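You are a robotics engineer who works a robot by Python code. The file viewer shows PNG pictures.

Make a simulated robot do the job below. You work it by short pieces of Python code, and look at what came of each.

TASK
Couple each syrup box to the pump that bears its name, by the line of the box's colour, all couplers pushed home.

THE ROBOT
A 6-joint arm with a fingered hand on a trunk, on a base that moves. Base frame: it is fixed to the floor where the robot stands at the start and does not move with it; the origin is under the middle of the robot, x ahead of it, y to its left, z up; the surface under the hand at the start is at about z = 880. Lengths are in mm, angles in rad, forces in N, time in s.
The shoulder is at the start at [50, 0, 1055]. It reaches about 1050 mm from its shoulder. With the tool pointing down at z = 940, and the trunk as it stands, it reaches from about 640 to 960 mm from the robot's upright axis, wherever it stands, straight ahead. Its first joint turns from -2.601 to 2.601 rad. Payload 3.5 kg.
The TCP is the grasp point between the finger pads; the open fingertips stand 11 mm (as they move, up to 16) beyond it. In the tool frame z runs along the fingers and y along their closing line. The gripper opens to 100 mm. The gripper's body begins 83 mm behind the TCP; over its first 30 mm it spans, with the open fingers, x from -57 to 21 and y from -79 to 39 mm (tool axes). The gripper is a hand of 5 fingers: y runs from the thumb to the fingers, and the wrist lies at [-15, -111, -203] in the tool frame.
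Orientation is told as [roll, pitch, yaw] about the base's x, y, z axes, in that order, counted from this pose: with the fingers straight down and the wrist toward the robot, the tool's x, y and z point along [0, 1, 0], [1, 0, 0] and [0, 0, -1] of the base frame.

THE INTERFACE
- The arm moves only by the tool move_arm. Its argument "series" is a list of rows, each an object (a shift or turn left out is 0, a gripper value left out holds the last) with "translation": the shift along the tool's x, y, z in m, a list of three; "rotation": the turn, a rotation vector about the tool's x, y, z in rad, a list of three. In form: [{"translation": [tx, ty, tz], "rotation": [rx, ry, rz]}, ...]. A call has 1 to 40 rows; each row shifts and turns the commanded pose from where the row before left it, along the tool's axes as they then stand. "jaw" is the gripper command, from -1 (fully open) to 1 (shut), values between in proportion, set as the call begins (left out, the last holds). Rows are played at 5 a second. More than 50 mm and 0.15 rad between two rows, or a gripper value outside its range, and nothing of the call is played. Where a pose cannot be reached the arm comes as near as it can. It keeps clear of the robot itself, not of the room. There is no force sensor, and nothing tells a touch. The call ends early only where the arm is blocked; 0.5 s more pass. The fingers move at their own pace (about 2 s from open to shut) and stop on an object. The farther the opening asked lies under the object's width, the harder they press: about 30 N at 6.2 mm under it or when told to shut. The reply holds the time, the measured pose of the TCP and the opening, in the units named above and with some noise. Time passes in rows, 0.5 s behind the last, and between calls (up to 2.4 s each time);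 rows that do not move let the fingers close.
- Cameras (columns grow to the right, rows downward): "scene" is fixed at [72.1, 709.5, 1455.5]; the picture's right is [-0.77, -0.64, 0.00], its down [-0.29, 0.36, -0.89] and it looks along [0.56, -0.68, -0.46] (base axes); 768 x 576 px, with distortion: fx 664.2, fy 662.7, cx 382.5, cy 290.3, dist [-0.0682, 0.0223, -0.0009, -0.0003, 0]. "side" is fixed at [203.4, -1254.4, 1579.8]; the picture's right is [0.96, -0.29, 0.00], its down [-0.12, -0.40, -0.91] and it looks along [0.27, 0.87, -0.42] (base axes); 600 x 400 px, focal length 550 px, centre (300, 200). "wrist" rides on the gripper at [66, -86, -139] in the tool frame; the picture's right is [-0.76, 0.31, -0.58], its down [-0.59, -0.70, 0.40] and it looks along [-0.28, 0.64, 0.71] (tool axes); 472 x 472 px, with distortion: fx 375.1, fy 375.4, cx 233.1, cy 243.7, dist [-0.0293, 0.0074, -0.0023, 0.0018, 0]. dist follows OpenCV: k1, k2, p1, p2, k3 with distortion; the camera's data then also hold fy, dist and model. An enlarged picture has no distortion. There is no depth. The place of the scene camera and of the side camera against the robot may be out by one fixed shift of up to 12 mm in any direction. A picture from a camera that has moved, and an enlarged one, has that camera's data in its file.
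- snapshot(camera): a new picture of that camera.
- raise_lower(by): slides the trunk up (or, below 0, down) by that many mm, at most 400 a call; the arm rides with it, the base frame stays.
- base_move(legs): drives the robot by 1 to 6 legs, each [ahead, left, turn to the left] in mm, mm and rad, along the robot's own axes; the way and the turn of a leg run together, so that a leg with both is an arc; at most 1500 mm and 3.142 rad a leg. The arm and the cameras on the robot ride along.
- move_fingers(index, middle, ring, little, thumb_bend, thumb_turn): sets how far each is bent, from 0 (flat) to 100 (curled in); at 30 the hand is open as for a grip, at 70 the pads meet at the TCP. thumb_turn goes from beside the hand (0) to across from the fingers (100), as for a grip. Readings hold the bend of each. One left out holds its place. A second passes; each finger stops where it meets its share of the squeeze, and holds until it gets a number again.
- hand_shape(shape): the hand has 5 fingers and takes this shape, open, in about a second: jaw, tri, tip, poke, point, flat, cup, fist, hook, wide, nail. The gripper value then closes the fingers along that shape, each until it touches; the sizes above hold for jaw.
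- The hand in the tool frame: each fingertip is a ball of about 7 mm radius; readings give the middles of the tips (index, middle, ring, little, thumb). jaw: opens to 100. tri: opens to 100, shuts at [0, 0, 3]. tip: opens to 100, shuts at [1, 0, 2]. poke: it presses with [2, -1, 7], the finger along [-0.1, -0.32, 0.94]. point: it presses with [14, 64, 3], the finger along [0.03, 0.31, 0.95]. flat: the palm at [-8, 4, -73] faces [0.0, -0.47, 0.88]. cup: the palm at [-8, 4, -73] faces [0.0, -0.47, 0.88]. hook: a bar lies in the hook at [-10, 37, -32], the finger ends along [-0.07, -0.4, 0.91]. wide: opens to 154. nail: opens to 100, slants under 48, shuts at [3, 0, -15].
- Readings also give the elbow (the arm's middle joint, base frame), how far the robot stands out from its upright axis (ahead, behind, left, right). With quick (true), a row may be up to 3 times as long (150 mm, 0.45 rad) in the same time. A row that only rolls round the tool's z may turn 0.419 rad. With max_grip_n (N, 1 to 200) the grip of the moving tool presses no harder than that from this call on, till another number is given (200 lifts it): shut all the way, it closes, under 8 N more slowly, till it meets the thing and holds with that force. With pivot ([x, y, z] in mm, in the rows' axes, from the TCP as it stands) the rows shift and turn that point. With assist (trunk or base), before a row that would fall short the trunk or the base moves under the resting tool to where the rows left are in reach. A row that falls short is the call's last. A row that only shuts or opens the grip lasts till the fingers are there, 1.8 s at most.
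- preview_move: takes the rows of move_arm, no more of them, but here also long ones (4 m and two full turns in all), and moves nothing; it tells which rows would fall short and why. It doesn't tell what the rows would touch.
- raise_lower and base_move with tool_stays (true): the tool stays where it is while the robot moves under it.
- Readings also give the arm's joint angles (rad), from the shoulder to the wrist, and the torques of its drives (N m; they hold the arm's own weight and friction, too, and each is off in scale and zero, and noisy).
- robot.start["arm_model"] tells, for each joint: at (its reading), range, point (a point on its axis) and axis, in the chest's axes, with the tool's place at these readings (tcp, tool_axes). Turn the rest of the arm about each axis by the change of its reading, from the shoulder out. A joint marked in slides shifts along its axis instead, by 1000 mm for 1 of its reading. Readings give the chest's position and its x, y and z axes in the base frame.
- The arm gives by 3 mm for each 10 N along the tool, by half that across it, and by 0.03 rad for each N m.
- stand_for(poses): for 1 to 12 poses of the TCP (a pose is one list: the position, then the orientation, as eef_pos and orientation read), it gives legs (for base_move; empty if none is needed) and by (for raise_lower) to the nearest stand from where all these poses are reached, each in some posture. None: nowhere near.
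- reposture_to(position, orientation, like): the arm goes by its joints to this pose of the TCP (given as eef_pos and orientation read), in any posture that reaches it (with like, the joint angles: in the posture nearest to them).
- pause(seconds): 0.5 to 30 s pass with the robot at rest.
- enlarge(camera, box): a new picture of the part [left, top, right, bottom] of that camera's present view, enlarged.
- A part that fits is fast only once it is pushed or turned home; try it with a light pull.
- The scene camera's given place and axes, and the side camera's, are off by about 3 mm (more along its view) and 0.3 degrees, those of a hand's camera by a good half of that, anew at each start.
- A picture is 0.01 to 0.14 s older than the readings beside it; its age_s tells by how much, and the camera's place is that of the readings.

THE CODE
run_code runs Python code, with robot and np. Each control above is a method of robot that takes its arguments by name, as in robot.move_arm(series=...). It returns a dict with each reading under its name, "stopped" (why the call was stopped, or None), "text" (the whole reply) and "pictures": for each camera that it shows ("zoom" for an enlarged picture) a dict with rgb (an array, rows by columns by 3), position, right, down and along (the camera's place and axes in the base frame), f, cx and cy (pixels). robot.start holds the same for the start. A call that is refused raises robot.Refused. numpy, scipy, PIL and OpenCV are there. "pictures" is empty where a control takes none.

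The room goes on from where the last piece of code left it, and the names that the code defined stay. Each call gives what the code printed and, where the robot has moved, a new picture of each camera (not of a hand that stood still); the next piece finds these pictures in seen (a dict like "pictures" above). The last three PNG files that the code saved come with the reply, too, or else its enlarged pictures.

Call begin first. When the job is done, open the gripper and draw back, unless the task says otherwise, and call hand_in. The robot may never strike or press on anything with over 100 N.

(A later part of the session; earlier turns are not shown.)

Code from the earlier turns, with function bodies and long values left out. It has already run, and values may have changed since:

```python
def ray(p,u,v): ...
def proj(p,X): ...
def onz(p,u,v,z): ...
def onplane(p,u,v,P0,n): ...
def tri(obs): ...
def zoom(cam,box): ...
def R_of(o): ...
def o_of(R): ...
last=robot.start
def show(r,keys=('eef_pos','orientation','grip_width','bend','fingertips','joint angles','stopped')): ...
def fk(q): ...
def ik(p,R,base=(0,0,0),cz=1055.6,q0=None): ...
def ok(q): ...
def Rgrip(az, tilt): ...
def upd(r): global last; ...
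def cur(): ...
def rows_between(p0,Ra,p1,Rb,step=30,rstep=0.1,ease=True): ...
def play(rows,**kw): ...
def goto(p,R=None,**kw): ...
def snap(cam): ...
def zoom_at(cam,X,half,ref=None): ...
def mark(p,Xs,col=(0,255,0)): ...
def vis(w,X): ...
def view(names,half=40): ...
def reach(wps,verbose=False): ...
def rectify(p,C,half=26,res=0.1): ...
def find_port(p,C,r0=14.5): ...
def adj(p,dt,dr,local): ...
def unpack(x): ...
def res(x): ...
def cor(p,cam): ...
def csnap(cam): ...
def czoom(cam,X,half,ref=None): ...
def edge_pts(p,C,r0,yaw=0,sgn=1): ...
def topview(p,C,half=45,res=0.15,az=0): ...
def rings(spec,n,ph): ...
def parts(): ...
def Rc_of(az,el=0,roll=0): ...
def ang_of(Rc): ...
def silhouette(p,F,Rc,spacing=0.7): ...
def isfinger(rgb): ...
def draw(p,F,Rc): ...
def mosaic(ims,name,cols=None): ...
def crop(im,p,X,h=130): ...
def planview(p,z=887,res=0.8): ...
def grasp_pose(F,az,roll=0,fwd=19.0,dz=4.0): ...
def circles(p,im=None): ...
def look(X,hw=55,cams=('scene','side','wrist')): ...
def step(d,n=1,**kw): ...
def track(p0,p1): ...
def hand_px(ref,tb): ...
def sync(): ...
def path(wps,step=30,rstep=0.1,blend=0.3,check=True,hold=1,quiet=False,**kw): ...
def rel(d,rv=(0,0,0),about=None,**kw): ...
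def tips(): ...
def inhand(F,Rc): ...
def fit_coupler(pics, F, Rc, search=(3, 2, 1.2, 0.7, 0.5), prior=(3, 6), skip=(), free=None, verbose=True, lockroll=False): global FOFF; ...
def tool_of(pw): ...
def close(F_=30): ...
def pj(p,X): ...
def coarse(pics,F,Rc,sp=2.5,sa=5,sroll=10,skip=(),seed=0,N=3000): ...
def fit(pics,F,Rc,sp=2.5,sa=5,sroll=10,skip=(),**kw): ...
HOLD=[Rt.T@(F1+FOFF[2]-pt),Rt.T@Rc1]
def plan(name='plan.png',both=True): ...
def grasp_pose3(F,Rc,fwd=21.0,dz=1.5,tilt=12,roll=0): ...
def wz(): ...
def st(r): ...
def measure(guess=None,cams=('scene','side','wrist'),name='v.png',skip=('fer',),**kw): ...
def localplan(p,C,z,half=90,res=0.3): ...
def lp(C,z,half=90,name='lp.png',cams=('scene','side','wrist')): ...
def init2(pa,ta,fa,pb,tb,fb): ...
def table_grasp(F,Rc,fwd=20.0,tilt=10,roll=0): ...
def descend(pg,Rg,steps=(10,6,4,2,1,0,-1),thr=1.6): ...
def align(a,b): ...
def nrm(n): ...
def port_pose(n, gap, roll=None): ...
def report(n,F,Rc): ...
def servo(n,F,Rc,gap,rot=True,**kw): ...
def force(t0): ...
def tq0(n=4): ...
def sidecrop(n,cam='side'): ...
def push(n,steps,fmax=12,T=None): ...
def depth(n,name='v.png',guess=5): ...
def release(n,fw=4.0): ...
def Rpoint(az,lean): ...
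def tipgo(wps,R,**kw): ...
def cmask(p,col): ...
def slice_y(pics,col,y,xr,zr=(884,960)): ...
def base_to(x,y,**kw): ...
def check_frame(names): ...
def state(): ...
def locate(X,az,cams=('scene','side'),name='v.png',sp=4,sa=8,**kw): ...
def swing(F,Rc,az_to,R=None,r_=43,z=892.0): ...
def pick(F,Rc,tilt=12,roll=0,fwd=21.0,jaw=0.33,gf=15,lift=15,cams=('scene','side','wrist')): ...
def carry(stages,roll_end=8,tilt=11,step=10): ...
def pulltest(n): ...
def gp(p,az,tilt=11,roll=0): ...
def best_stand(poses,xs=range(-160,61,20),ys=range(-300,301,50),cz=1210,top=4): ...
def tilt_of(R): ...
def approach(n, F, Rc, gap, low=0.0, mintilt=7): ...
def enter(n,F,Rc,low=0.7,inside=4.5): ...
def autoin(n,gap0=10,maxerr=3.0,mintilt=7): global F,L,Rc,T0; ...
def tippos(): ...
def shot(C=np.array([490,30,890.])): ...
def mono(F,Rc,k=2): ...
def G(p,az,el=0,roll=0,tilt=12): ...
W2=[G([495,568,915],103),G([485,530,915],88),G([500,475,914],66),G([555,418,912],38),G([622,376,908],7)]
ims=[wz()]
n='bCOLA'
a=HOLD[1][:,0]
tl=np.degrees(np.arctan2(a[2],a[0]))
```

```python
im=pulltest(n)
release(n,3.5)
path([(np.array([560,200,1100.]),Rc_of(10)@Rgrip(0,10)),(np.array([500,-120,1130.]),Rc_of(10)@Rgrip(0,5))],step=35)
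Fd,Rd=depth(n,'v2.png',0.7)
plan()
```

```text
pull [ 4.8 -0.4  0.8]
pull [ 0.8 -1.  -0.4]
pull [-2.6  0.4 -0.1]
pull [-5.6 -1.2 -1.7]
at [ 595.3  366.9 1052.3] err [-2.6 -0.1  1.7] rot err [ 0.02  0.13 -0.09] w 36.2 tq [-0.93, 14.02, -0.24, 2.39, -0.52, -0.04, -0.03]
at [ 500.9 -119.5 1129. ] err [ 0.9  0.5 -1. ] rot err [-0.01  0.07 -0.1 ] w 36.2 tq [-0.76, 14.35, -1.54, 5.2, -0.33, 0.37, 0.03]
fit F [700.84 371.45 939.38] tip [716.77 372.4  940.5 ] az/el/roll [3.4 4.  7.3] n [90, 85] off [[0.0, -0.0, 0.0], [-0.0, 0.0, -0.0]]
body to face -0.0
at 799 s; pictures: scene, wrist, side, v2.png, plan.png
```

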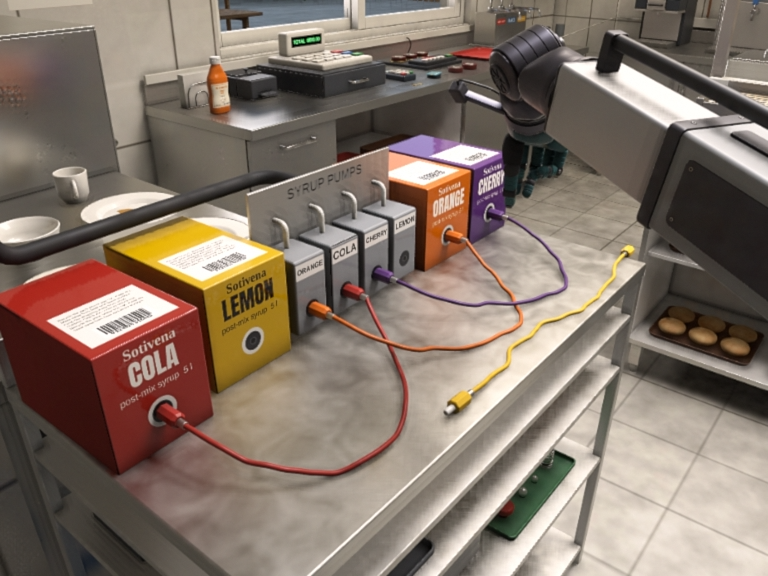

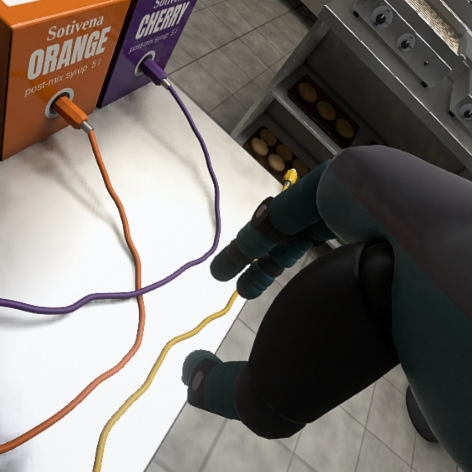

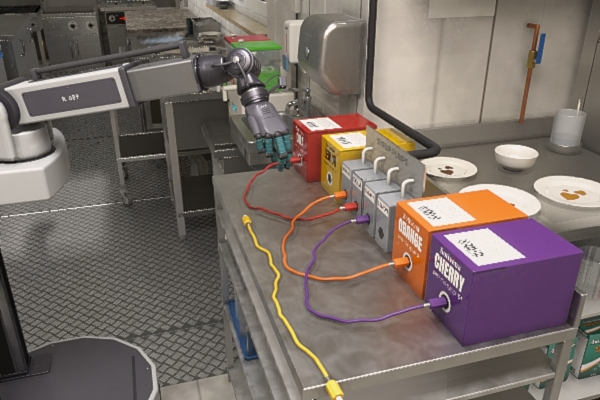

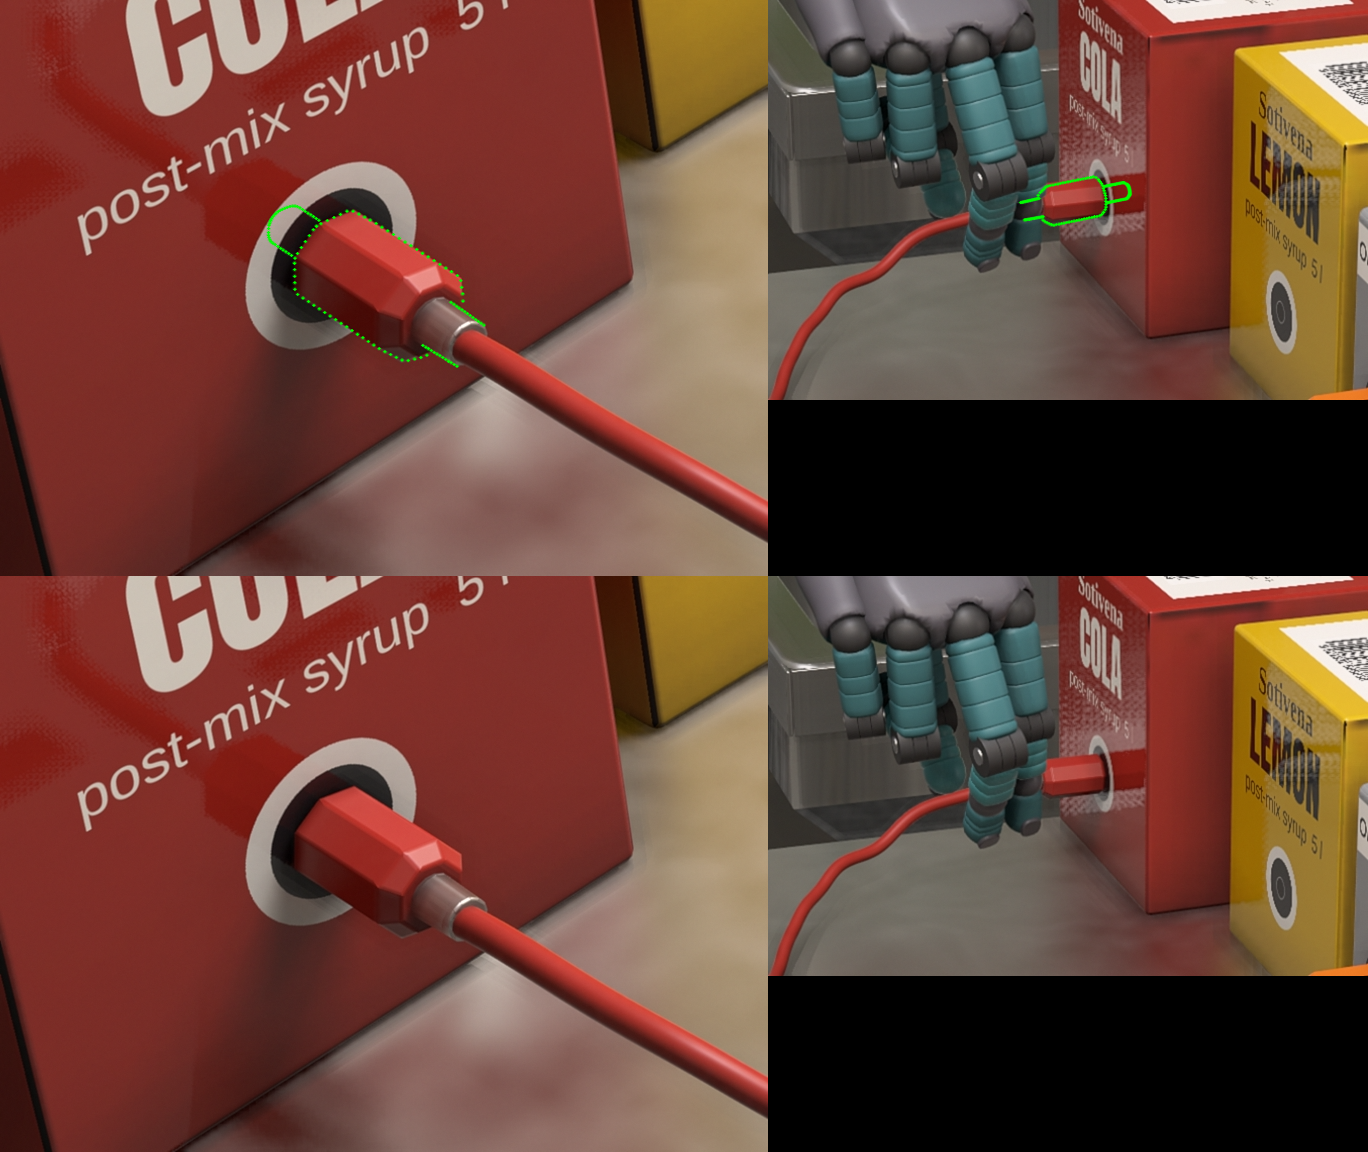

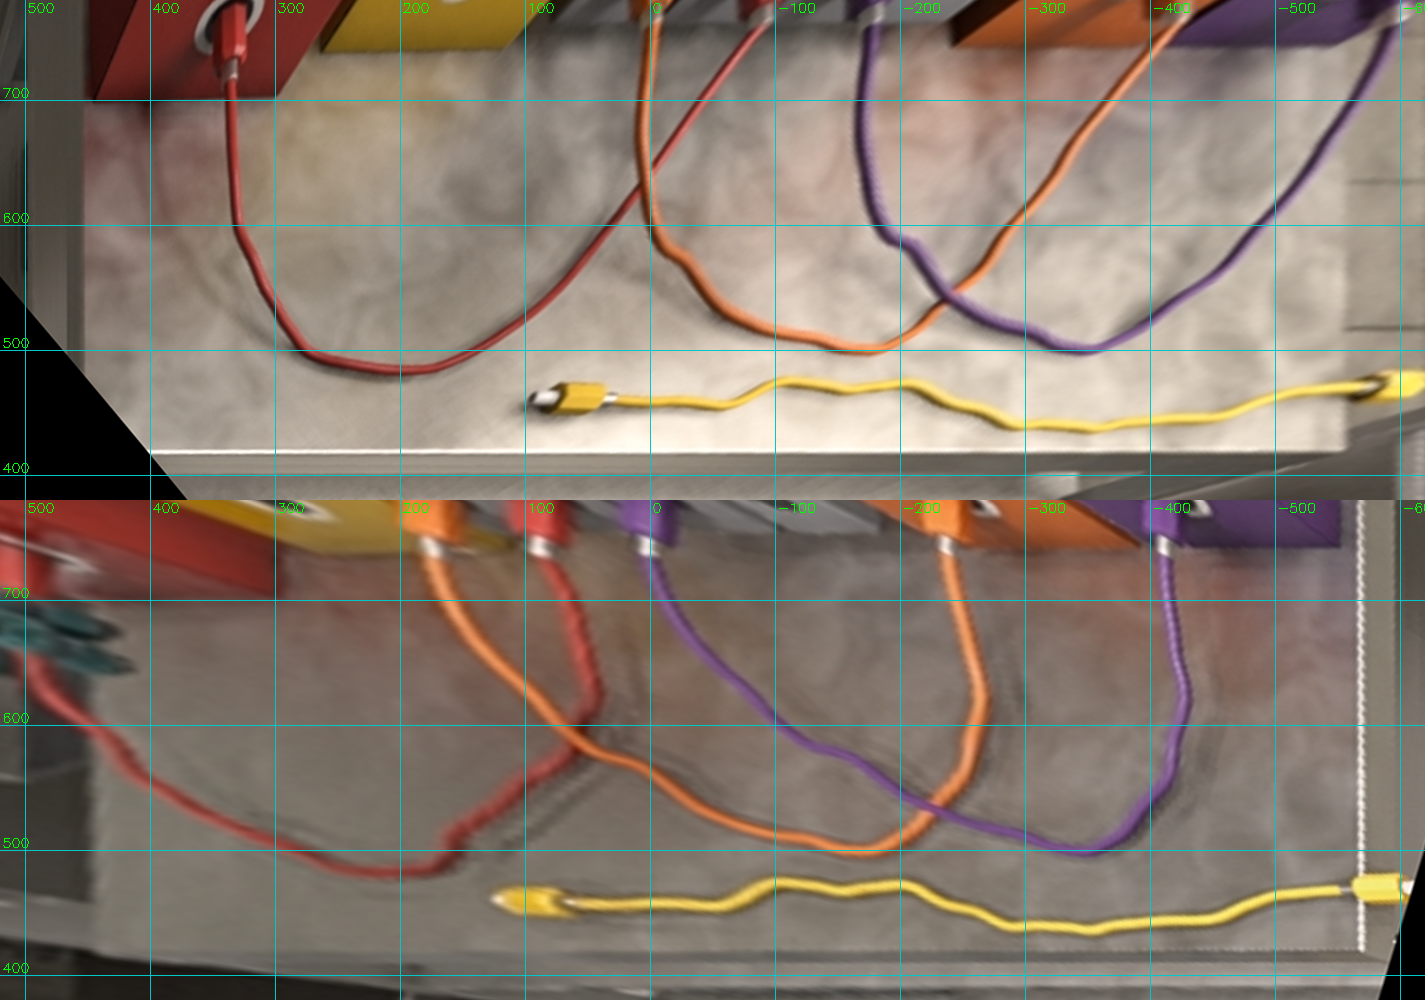

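```python
F,Rc=locate([456.5,68.5],88)
pg,Rg=table_grasp(F,Rc,20.5,13,0)
W=[G([462,130,950],84),G([500,190,990],62),G([580,205,985],28),G([660,190,950],4,0,8),G([730,189,940],1,0,8,10)]
print([round(ok(ik(p,R,(-143,268,0),1211)),2) for p,R in [(pg,Rg),(pg+[0,0,60],Rg)]+W])
print(best_stand([(pg,Rg),(pg+[0,0,60],Rg)]+W,xs=range(-220,0,20),ys=range(0,401,50)))
```

```text
fit F [456.96  85.76 893.33] tip [457.58 101.75 893.13] az/el/roll [87.8 -0.7 -1. ] n [129, 85] off [[-0.3, -0.0, -0.1], [0.3, 0.0, 0.1]]
[0.17, 0.13, 0.0, -0.02, 0.37, 0.48, 0.15]
[(np.float64(0.12), -140, 400, 0.12), (np.float64(0.07), -160, 350, 0.07), (np.float64(0.07), -160, 300, 0.07), (np.float64(0.05), -120, 400, 0.05)]
at 799 s; pictures: v.png
```

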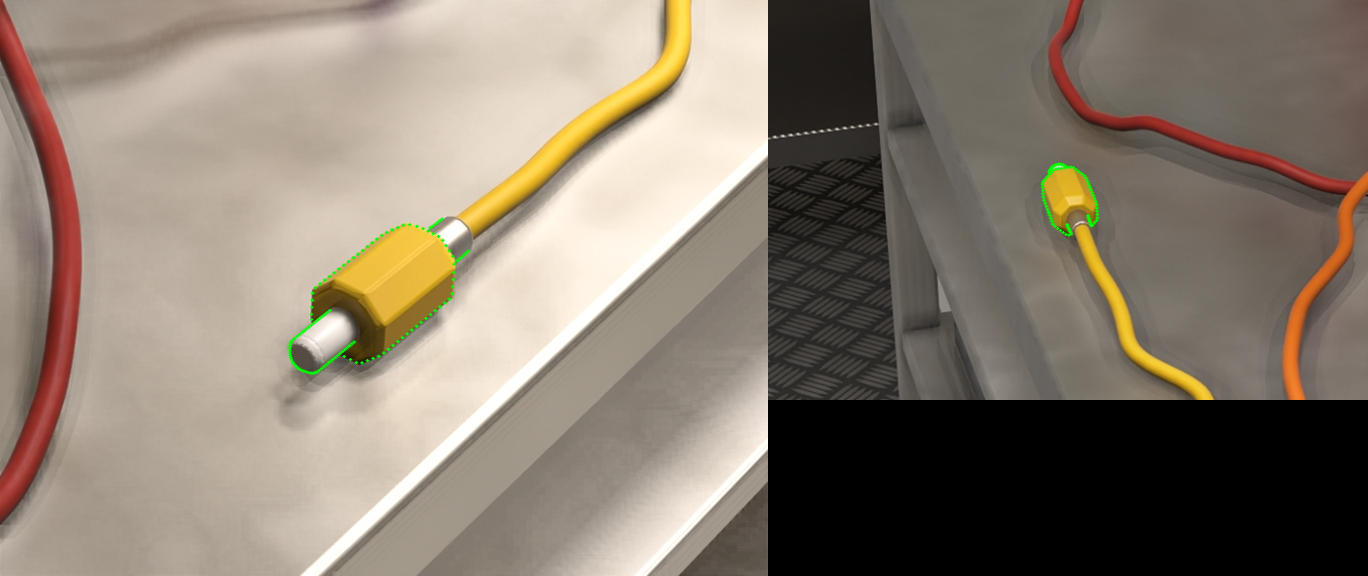

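```python
base_to(-205,240)
print([round(ok(ik(p,R,(-205,240,0),1211)),2) for p,R in [(pg,Rg),(pg+[0,0,60],Rg)]+W])
path([(np.array([480,20,1040.]),Rc_of(55)@Rgrip(0,10)),(pg+[0,0,70],Rg),(pg+[0,0,30],Rg)],step=28,jaw=0.33)
F,Rc=locate((F-17*Rc[:,0])[:2],88,cams=('scene','side','wrist'))
```

```text
[-206.1, 241.8, 0.005] [-207.6, 238.3, 1210.4] [436.4, -153.4, 1128.8]
[0.33, 0.29, 0.2, 0.21, 0.62, 0.23, -0.1]
at [455.9  67.4 924.9] err [-0.3  2.1 -0.3] rot err [0.29 0.05 0.06] w 35.0 tq [-0.49, 12.24, -0.59, -4.6, 0.77, 0.5, -0.03]
fit F [456.94  85.95 893.35] tip [457.54 101.94 893.21] az/el/roll [87.8 -0.5 -1.9] n [128, 85, 133] off [[-0.3, -0.1, -0.1], [0.3, -0.0, 0.0], [0.0, 1.2, 0.6]]
at 806 s; pictures: scene, wrist, side, v.png
```

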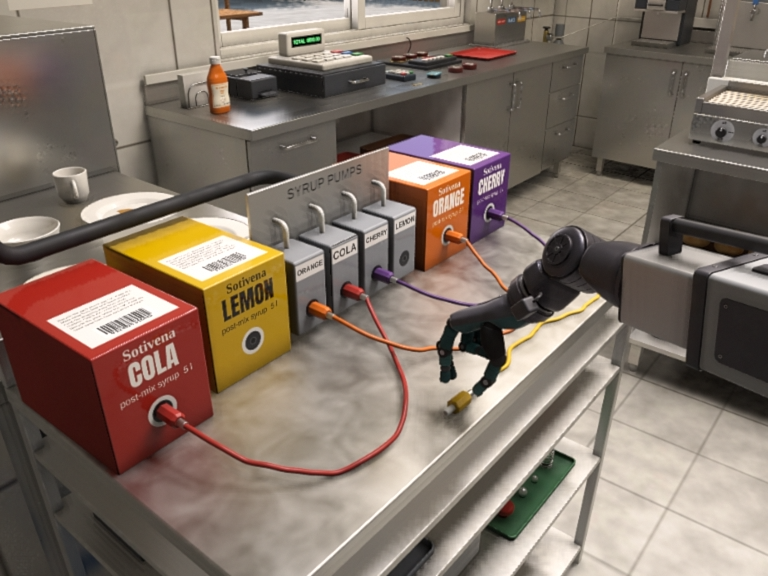

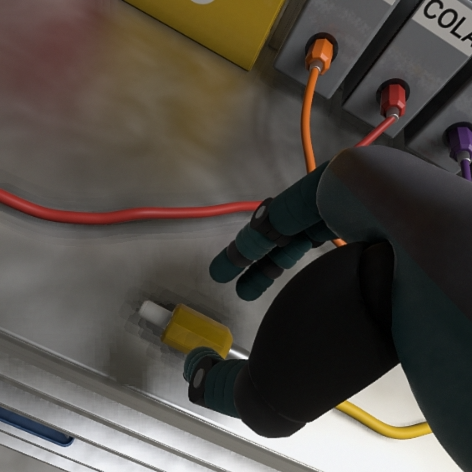

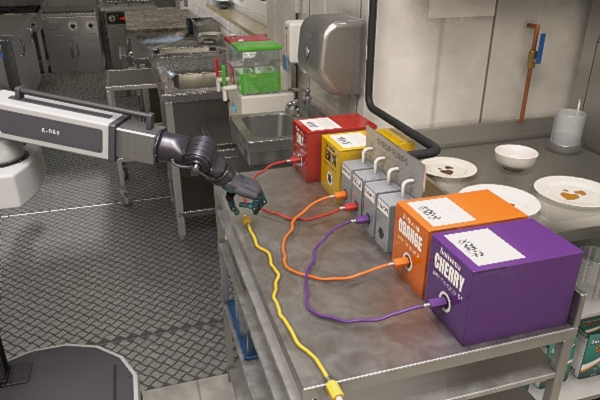

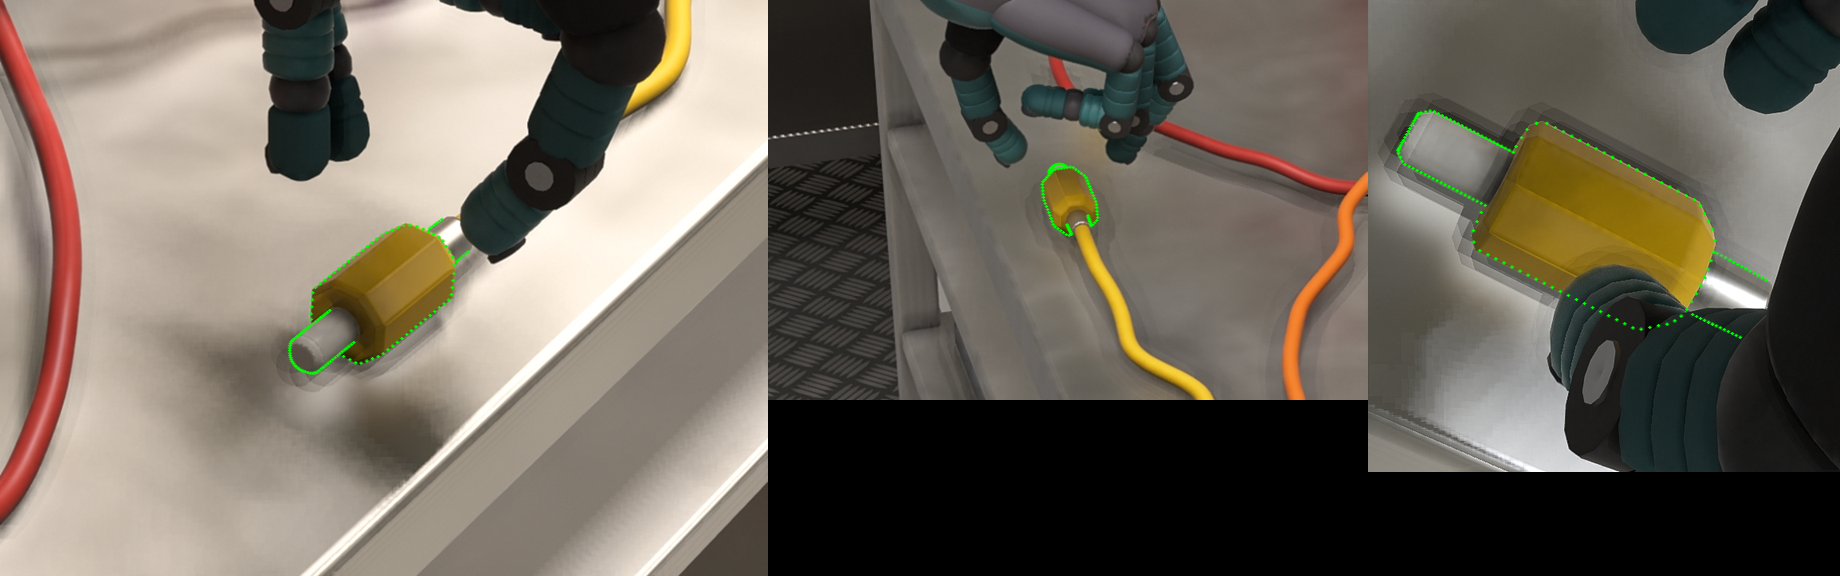

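```python
F,Rc,L=pick(F,Rc,tilt=13.5,fwd=20.0)
if last['grip_width']>8:
    goto(*G([456,135,914],88,0,0,13.5),step=8);st(last)
    mosaic([czoom('side',np.array([470,-500,890.]),60),czoom('scene',np.array([470,-500,890.]),70)],'v3.png',2)
```

```text
at [457.7  67.7 910.9] err [ 1.5  1.7 -0.4] rot err [-0.21 -0.05 -0.03] w 35.0 tq [-0.57, 12.6, -1.19, -5.22, 0.77, 0.4, 0.05]
9 [456.7, 66.7, 903.7] [-0.77 12.79 -1.22 -5.24  0.76  0.46  0.  ]
5 [455.4, 67.9, 900.3] [-0.04 12.06 -1.21 -5.18  0.79  0.33  0.04]
3 [456.2, 65.3, 899.6] [-0.21 12.5  -0.88 -6.07  0.83  0.37  0.  ]
1.5 [456.2, 65.9, 896.5] [-0.01 11.84 -1.23 -5.49  0.76  0.39  0.06]
0.5 [458.8, 66.9, 895.7] [-0.18 11.89 -1.19 -5.87  0.81  0.41  0.02]
-0.5 [456.7, 66.6, 895.2] [-0.53 13.06 -0.94 -5.35  0.78  0.39  0.12]
-1.5 [457.7, 66.7, 894.5] [-0.81 12.05 -1.33 -5.53  0.73  0.25  0.  ]
815.5 w 18.2 [[8.9, 13.8, 4.5], [-9.6, 15.7, 2.5]] [0.1, -15.7, 2.1] [64.0, 64.0, 100.0, 100.0, 62.0, 100.0]
816.2 w 16.4 [[8.4, 12.9, 4.3], [-9.6, 15.7, 2.5]] [0.1, -15.7, 2.1] [65.0, 64.0, 100.0, 100.0, 62.0, 100.0]
at [455.2  64.  909.9] err [-1.  -2.   1.1] rot err [ 0.01 -0.4   0.03] w 15.7 tq [-0.44, 12.59, -0.94, -5.04, 0.75, 0.47, 0.05]
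817.7 w 15.7 [[8.4, 12.9, 4.3], [-9.1, 14.8, 3.3]] [0.1, -15.7, 2.1] [65.0, 64.0, 100.0, 100.0, 62.0, 100.0]
fit F [453.19  84.5  908.12] tip [453.   100.49 908.41] az/el/roll [90.7  1.  -0.6] n [101, 67, 113] off [[-0.3, -0.1, -0.1], [0.2, -0.0, 0.0], [0.7, 1.2, 1.2]]
in hand [18.9 -2.3  4.1] tilt 12.5 side -2.8
at [456.  134.5 913.9] err [ 0.  -0.5 -0.1] rot err [ 0.13 -0.29  0.17] w 14.6 tq [-0.53, 12.11, -1.02, -5.42, 0.73, 0.47, -0.01]
820.5 w 14.6 [[9.2, 12.9, 4.3], [-8.6, 14.7, 3.8]] [0.1, -15.7, 2.1] [65.0, 64.0, 100.0, 100.0, 62.0, 100.0]
at 821 s; pictures: scene, wrist, side, v2.png, v.png, v3.png
```

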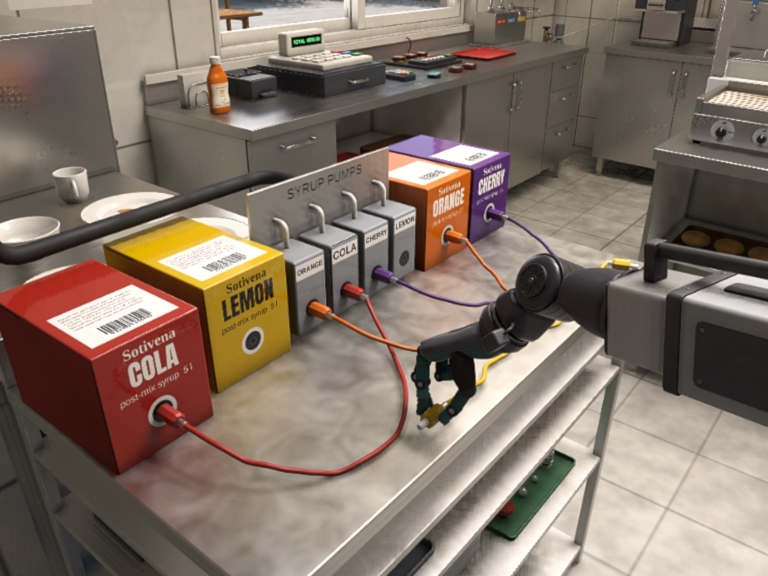

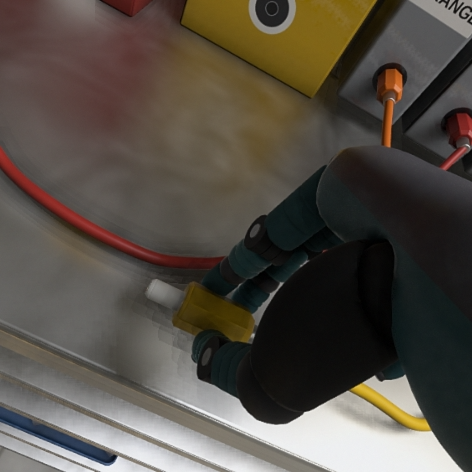

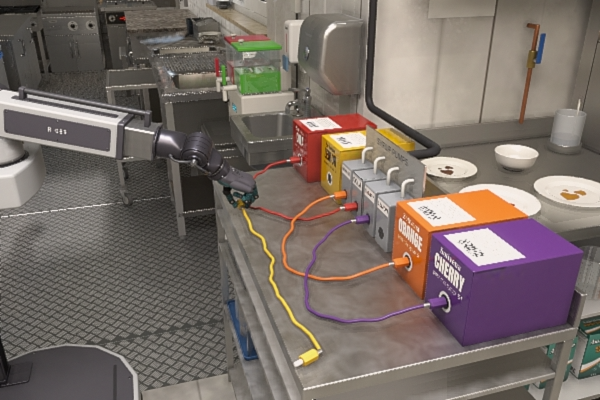

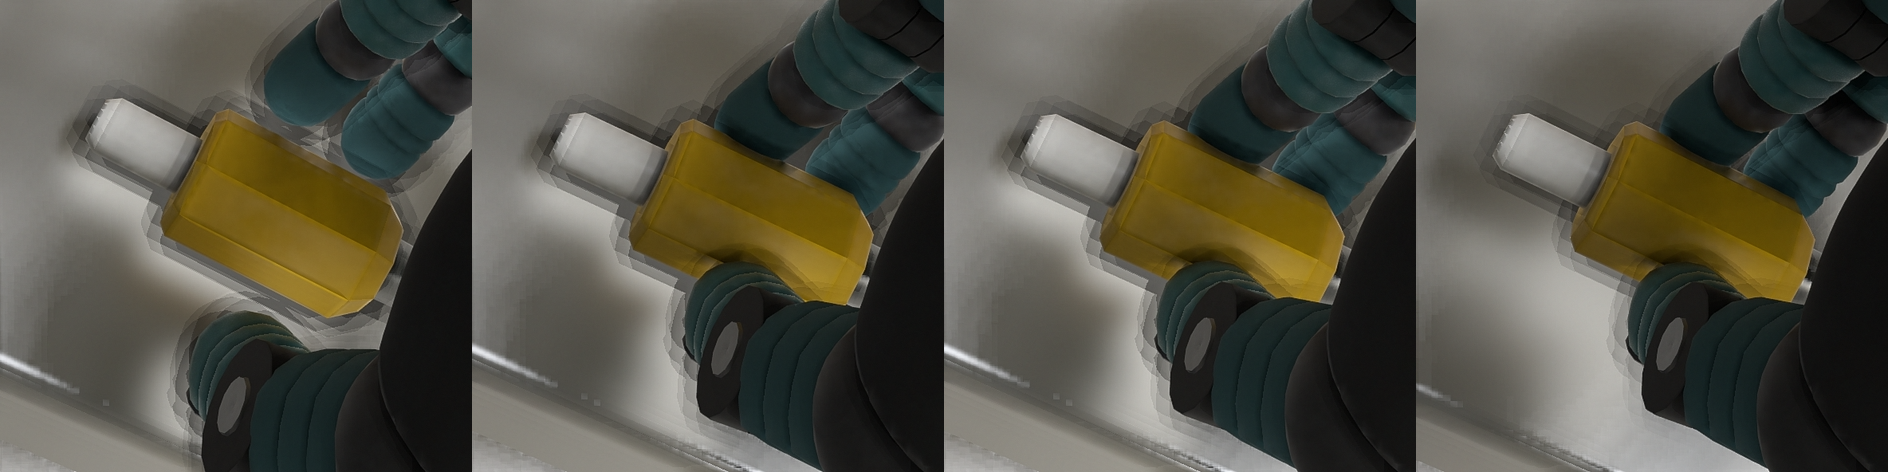

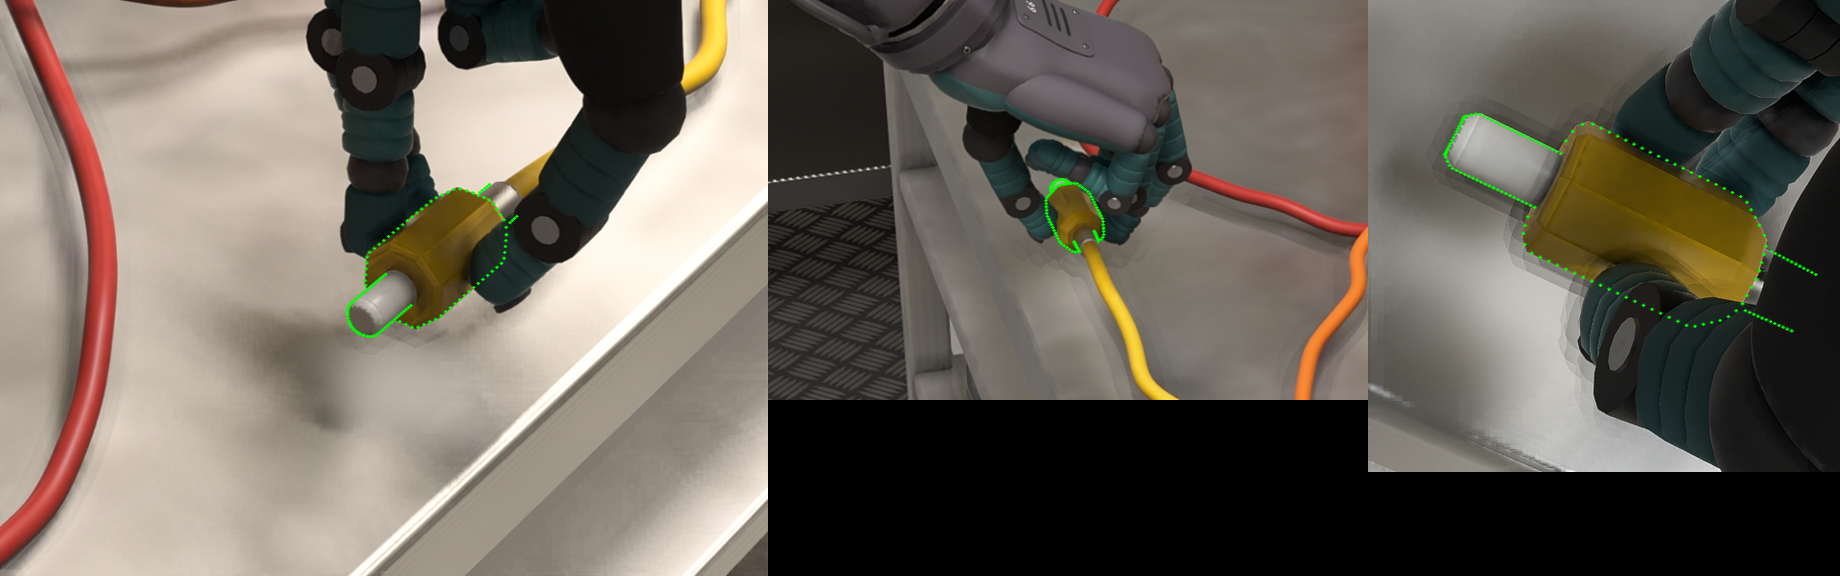

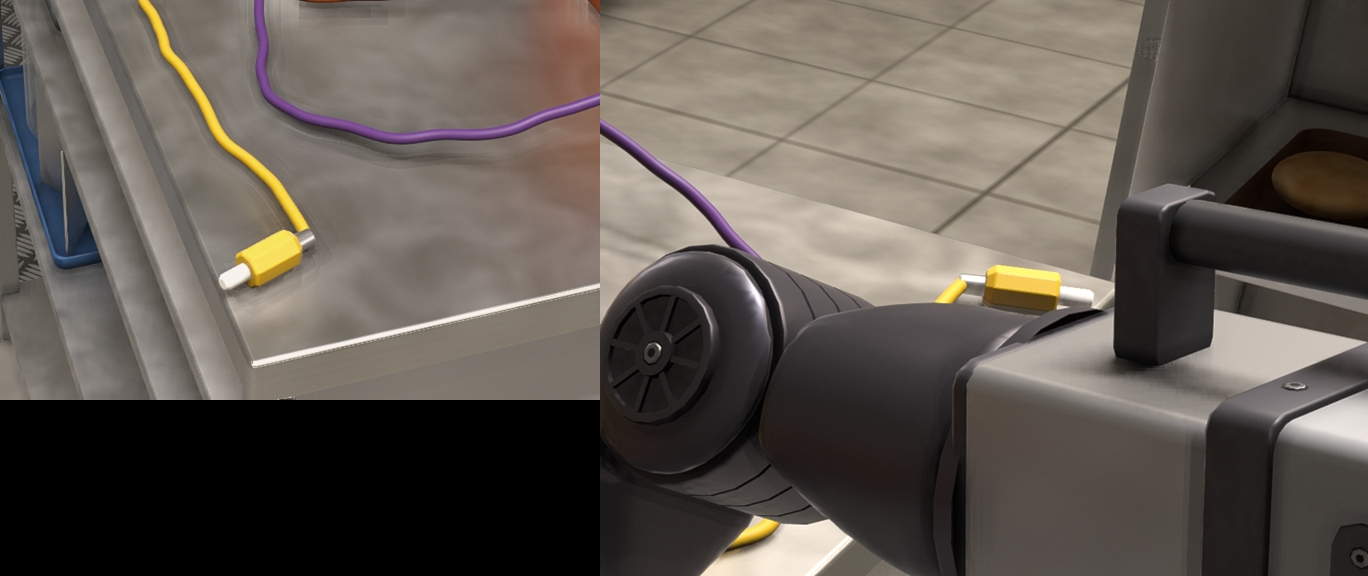

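```python
n='bLEMON'
path([G([470,175,945],78,0,1,13),G([515,215,972],58,0,3,13)],step=14,rstep=0.1);st(last);ims=[wz()]
base_to(-115,240);st(last);ims.append(wz())
if last['grip_width']>8:
    p1,R1=port_pose(n,11)
    path([G([650,205,960],25,0,6,13),(p1+[-10,2,2],R1),(p1,R1)],step=14,rstep=0.1);st(last);ims.append(wz())
    mosaic(ims,'v2.png',3)
    f_=autoin(n)
    if f_ is not None and f_@nrm(n)<6.5:
        push(n,[3,3],7)
    else: mosaic([sidecrop(n),sidecrop(n,'scene')],'v.png',2)
```

```text
at [516.1 214.3 971.7] err [ 1.1 -0.7 -0.3] rot err [ 0.03 -0.18 -0.03] w 14.7 tq [-1.0, 13.21, -0.73, -2.24, 0.03, 0.67, 0.04]
823.4 w 14.7 [[9.2, 12.9, 4.3], [-8.6, 14.7, 3.8]] [0.5, -15.3, 2.3] [64.0, 64.0, 100.0, 100.0, 62.0, 100.0]
[-112.7, 234.2, -0.015] [-116.5, 236.2, 1210.5] [604.6, 209.4, 972.6]
824.9 w 14.7 [[9.2, 12.9, 4.3], [-8.6, 14.7, 3.8]] [0.5, -15.3, 2.3] [64.0, 64.0, 100.0, 100.0, 62.0, 100.0]
at [695.  183.  938.4] err [ 1.7 -3.3 -0. ] rot err [-0.2   0.14  0.08] w 15.2 tq [-0.23, 15.7, -1.06, -2.15, -0.54, 0.11, 0.0]
828.5 w 15.2 [[9.2, 12.9, 4.3], [-9.1, 15.2, 3.1]] [-0.2, -16.4, 2.1] [64.0, 64.0, 100.0, 100.0, 62.0, 100.0]
fit F [713.68 185.59 938.38] tip [729.65 186.38 938.98] az/el/roll [ 2.8  2.2 13. ] n [41, 98, 110] off [[-0.1, -0.0, -0.1], [0.0, -0.0, -0.0], [1.2, 0.6, 1.6]]
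in hand [19.1 -2.1  3.8] tilt 10.3 side -4.6
bLEMON: tip gap 10.07 left -2.07 up 0.27; axis left 1.5 up 2.2
at [699.6 187.9 940.2] err [ 0.3 -0.6  0.7] rot err [ 0.11 -0.13  0.02] w 15.3 tq [-0.35, 16.89, -0.9, -1.9, -0.4, -0.07, -0.04]
hand tilt 9.8
fit F [718.25 188.79 940.  ] tip [734.23 189.39 940.25] az/el/roll [ 2.2  0.9 13.6] n [42, 100, 99] off [[-0.2, 0.0, -0.2], [0.3, -0.0, 0.1], [-1.5, 0.1, 0.5]]
in hand [16.6 -2.5  2.4] tilt 9.8 side -5.6
bLEMON: tip gap 5.41 left 0.84 up 1.54; axis left 0.9 up 0.9
creep mm/s 0.35 None None
entered? F [2.7 0.  0.1] [-0.4 -0.6  1.1]
3 [712.6, 187.1, 937.6] [ 0.4 -0.8  0.7] F [ 4.3 -0.  -0.4] 16.5
3 [714.6, 187.0, 937.6] [-0.6 -1.   0.7] F [ 4.8 -0.2 -0.1] 16.6
at 836 s; pictures: scene, wrist, side, v2.png, v3.png, v.png
```

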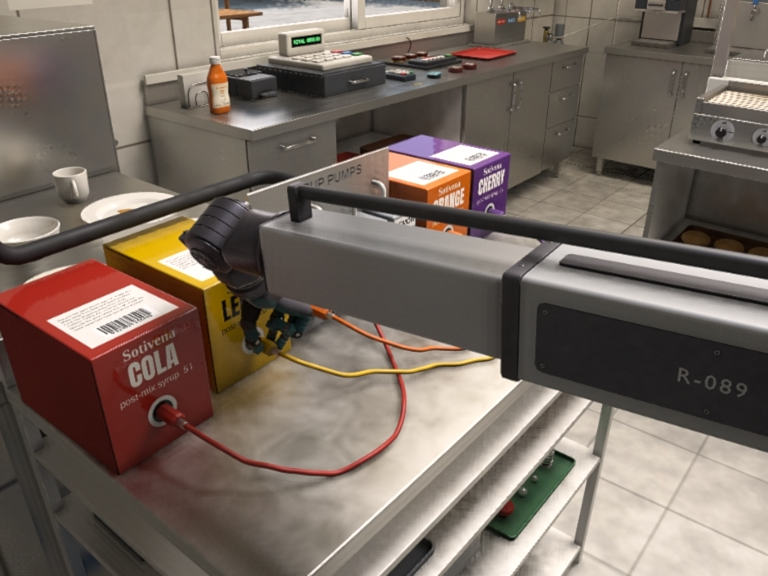

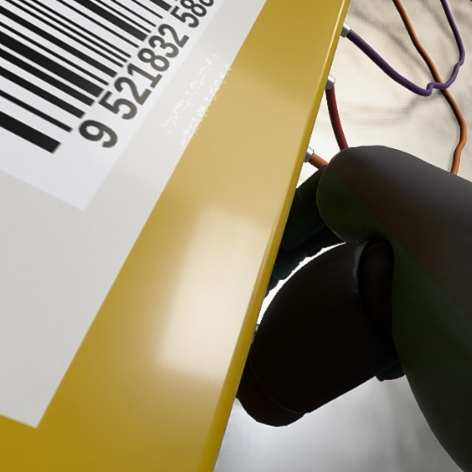

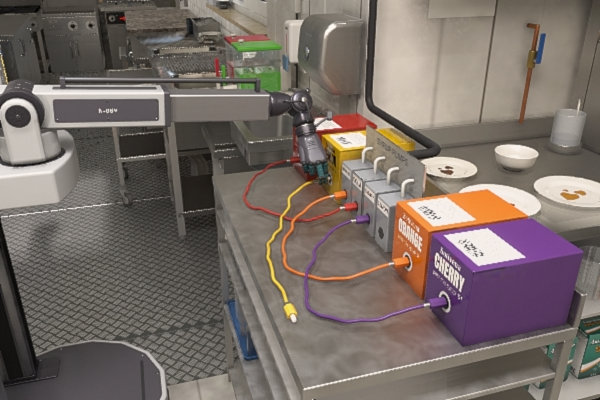

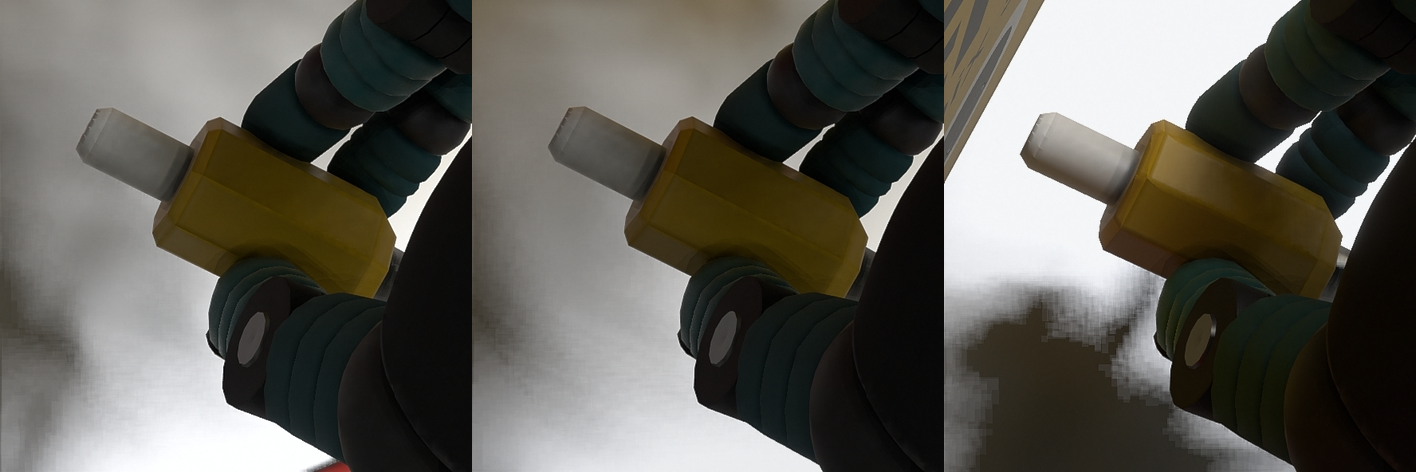

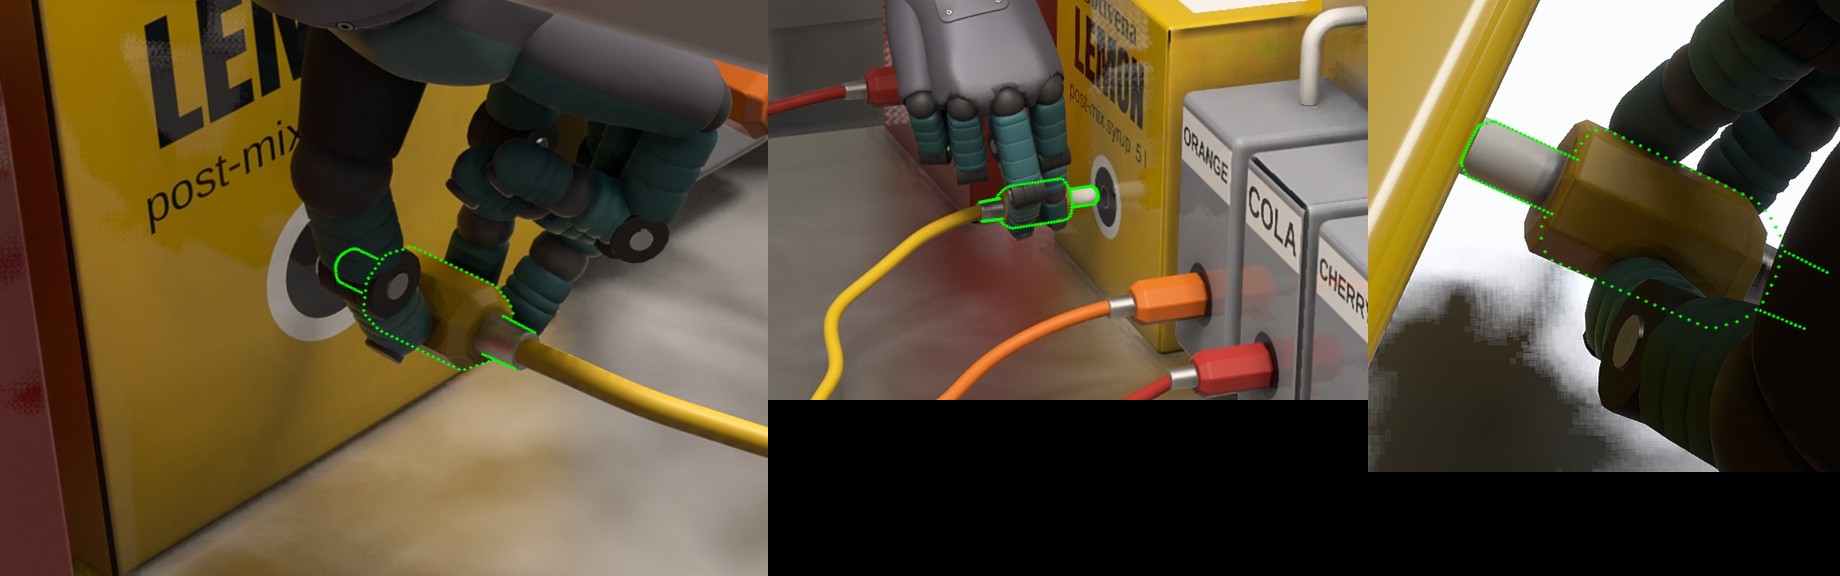

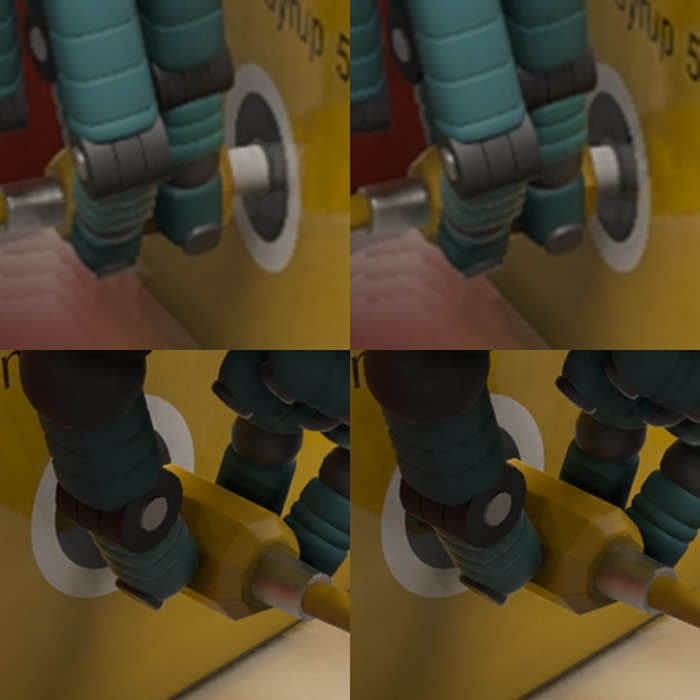

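```python
rel([0,0,1.6],step=2,quiet=True)
upd(robot.move_arm(series=[{}]*1,jaw=1,max_grip_n=20))
push(n,[3,2.5,2.5,2,1.5,1.5,1.2,1.2],14.5)
Fd,Rd=depth(n,'v2.png',1.0)
```

```text
3 [715.9, 186.3, 939.0] [-2.3 -1.8  0.5] F [ 8.4 -0.7 -0.6] 14.2
2.5 [718.0, 187.6, 939.7] [-2.7 -0.5  1.2] F [10.6  0.4  0.8] 13.9
2.5 [721.7, 186.6, 939.3] [-1.5 -1.6  0.8] F [10.7 -1.1  0.3] 13.8
2 [721.9, 187.9, 939.2] [-3.3 -0.3  0.7] F [10.3  0.   0.8] 13.8
1.5 [721.7, 187.7, 939.9] [-5.  -0.6  1.4] F [12.  -1.3  0.5] 13.8
1.5 [722.1, 187.7, 940.0] [-6.1 -0.6  1.5] F [15.7 -0.4  0.9] 13.7
fit F [738.63 188.29 938.61] tip [754.63 188.48 938.5 ] az/el/roll [ 0.7 -0.4 19.3] n [65, 69] off [[0.0, 0.0, 0.1], [-0.0, -0.0, -0.1]]
body to face 1.04
at 844 s; pictures: scene, wrist, side, v.png, v2.png
```

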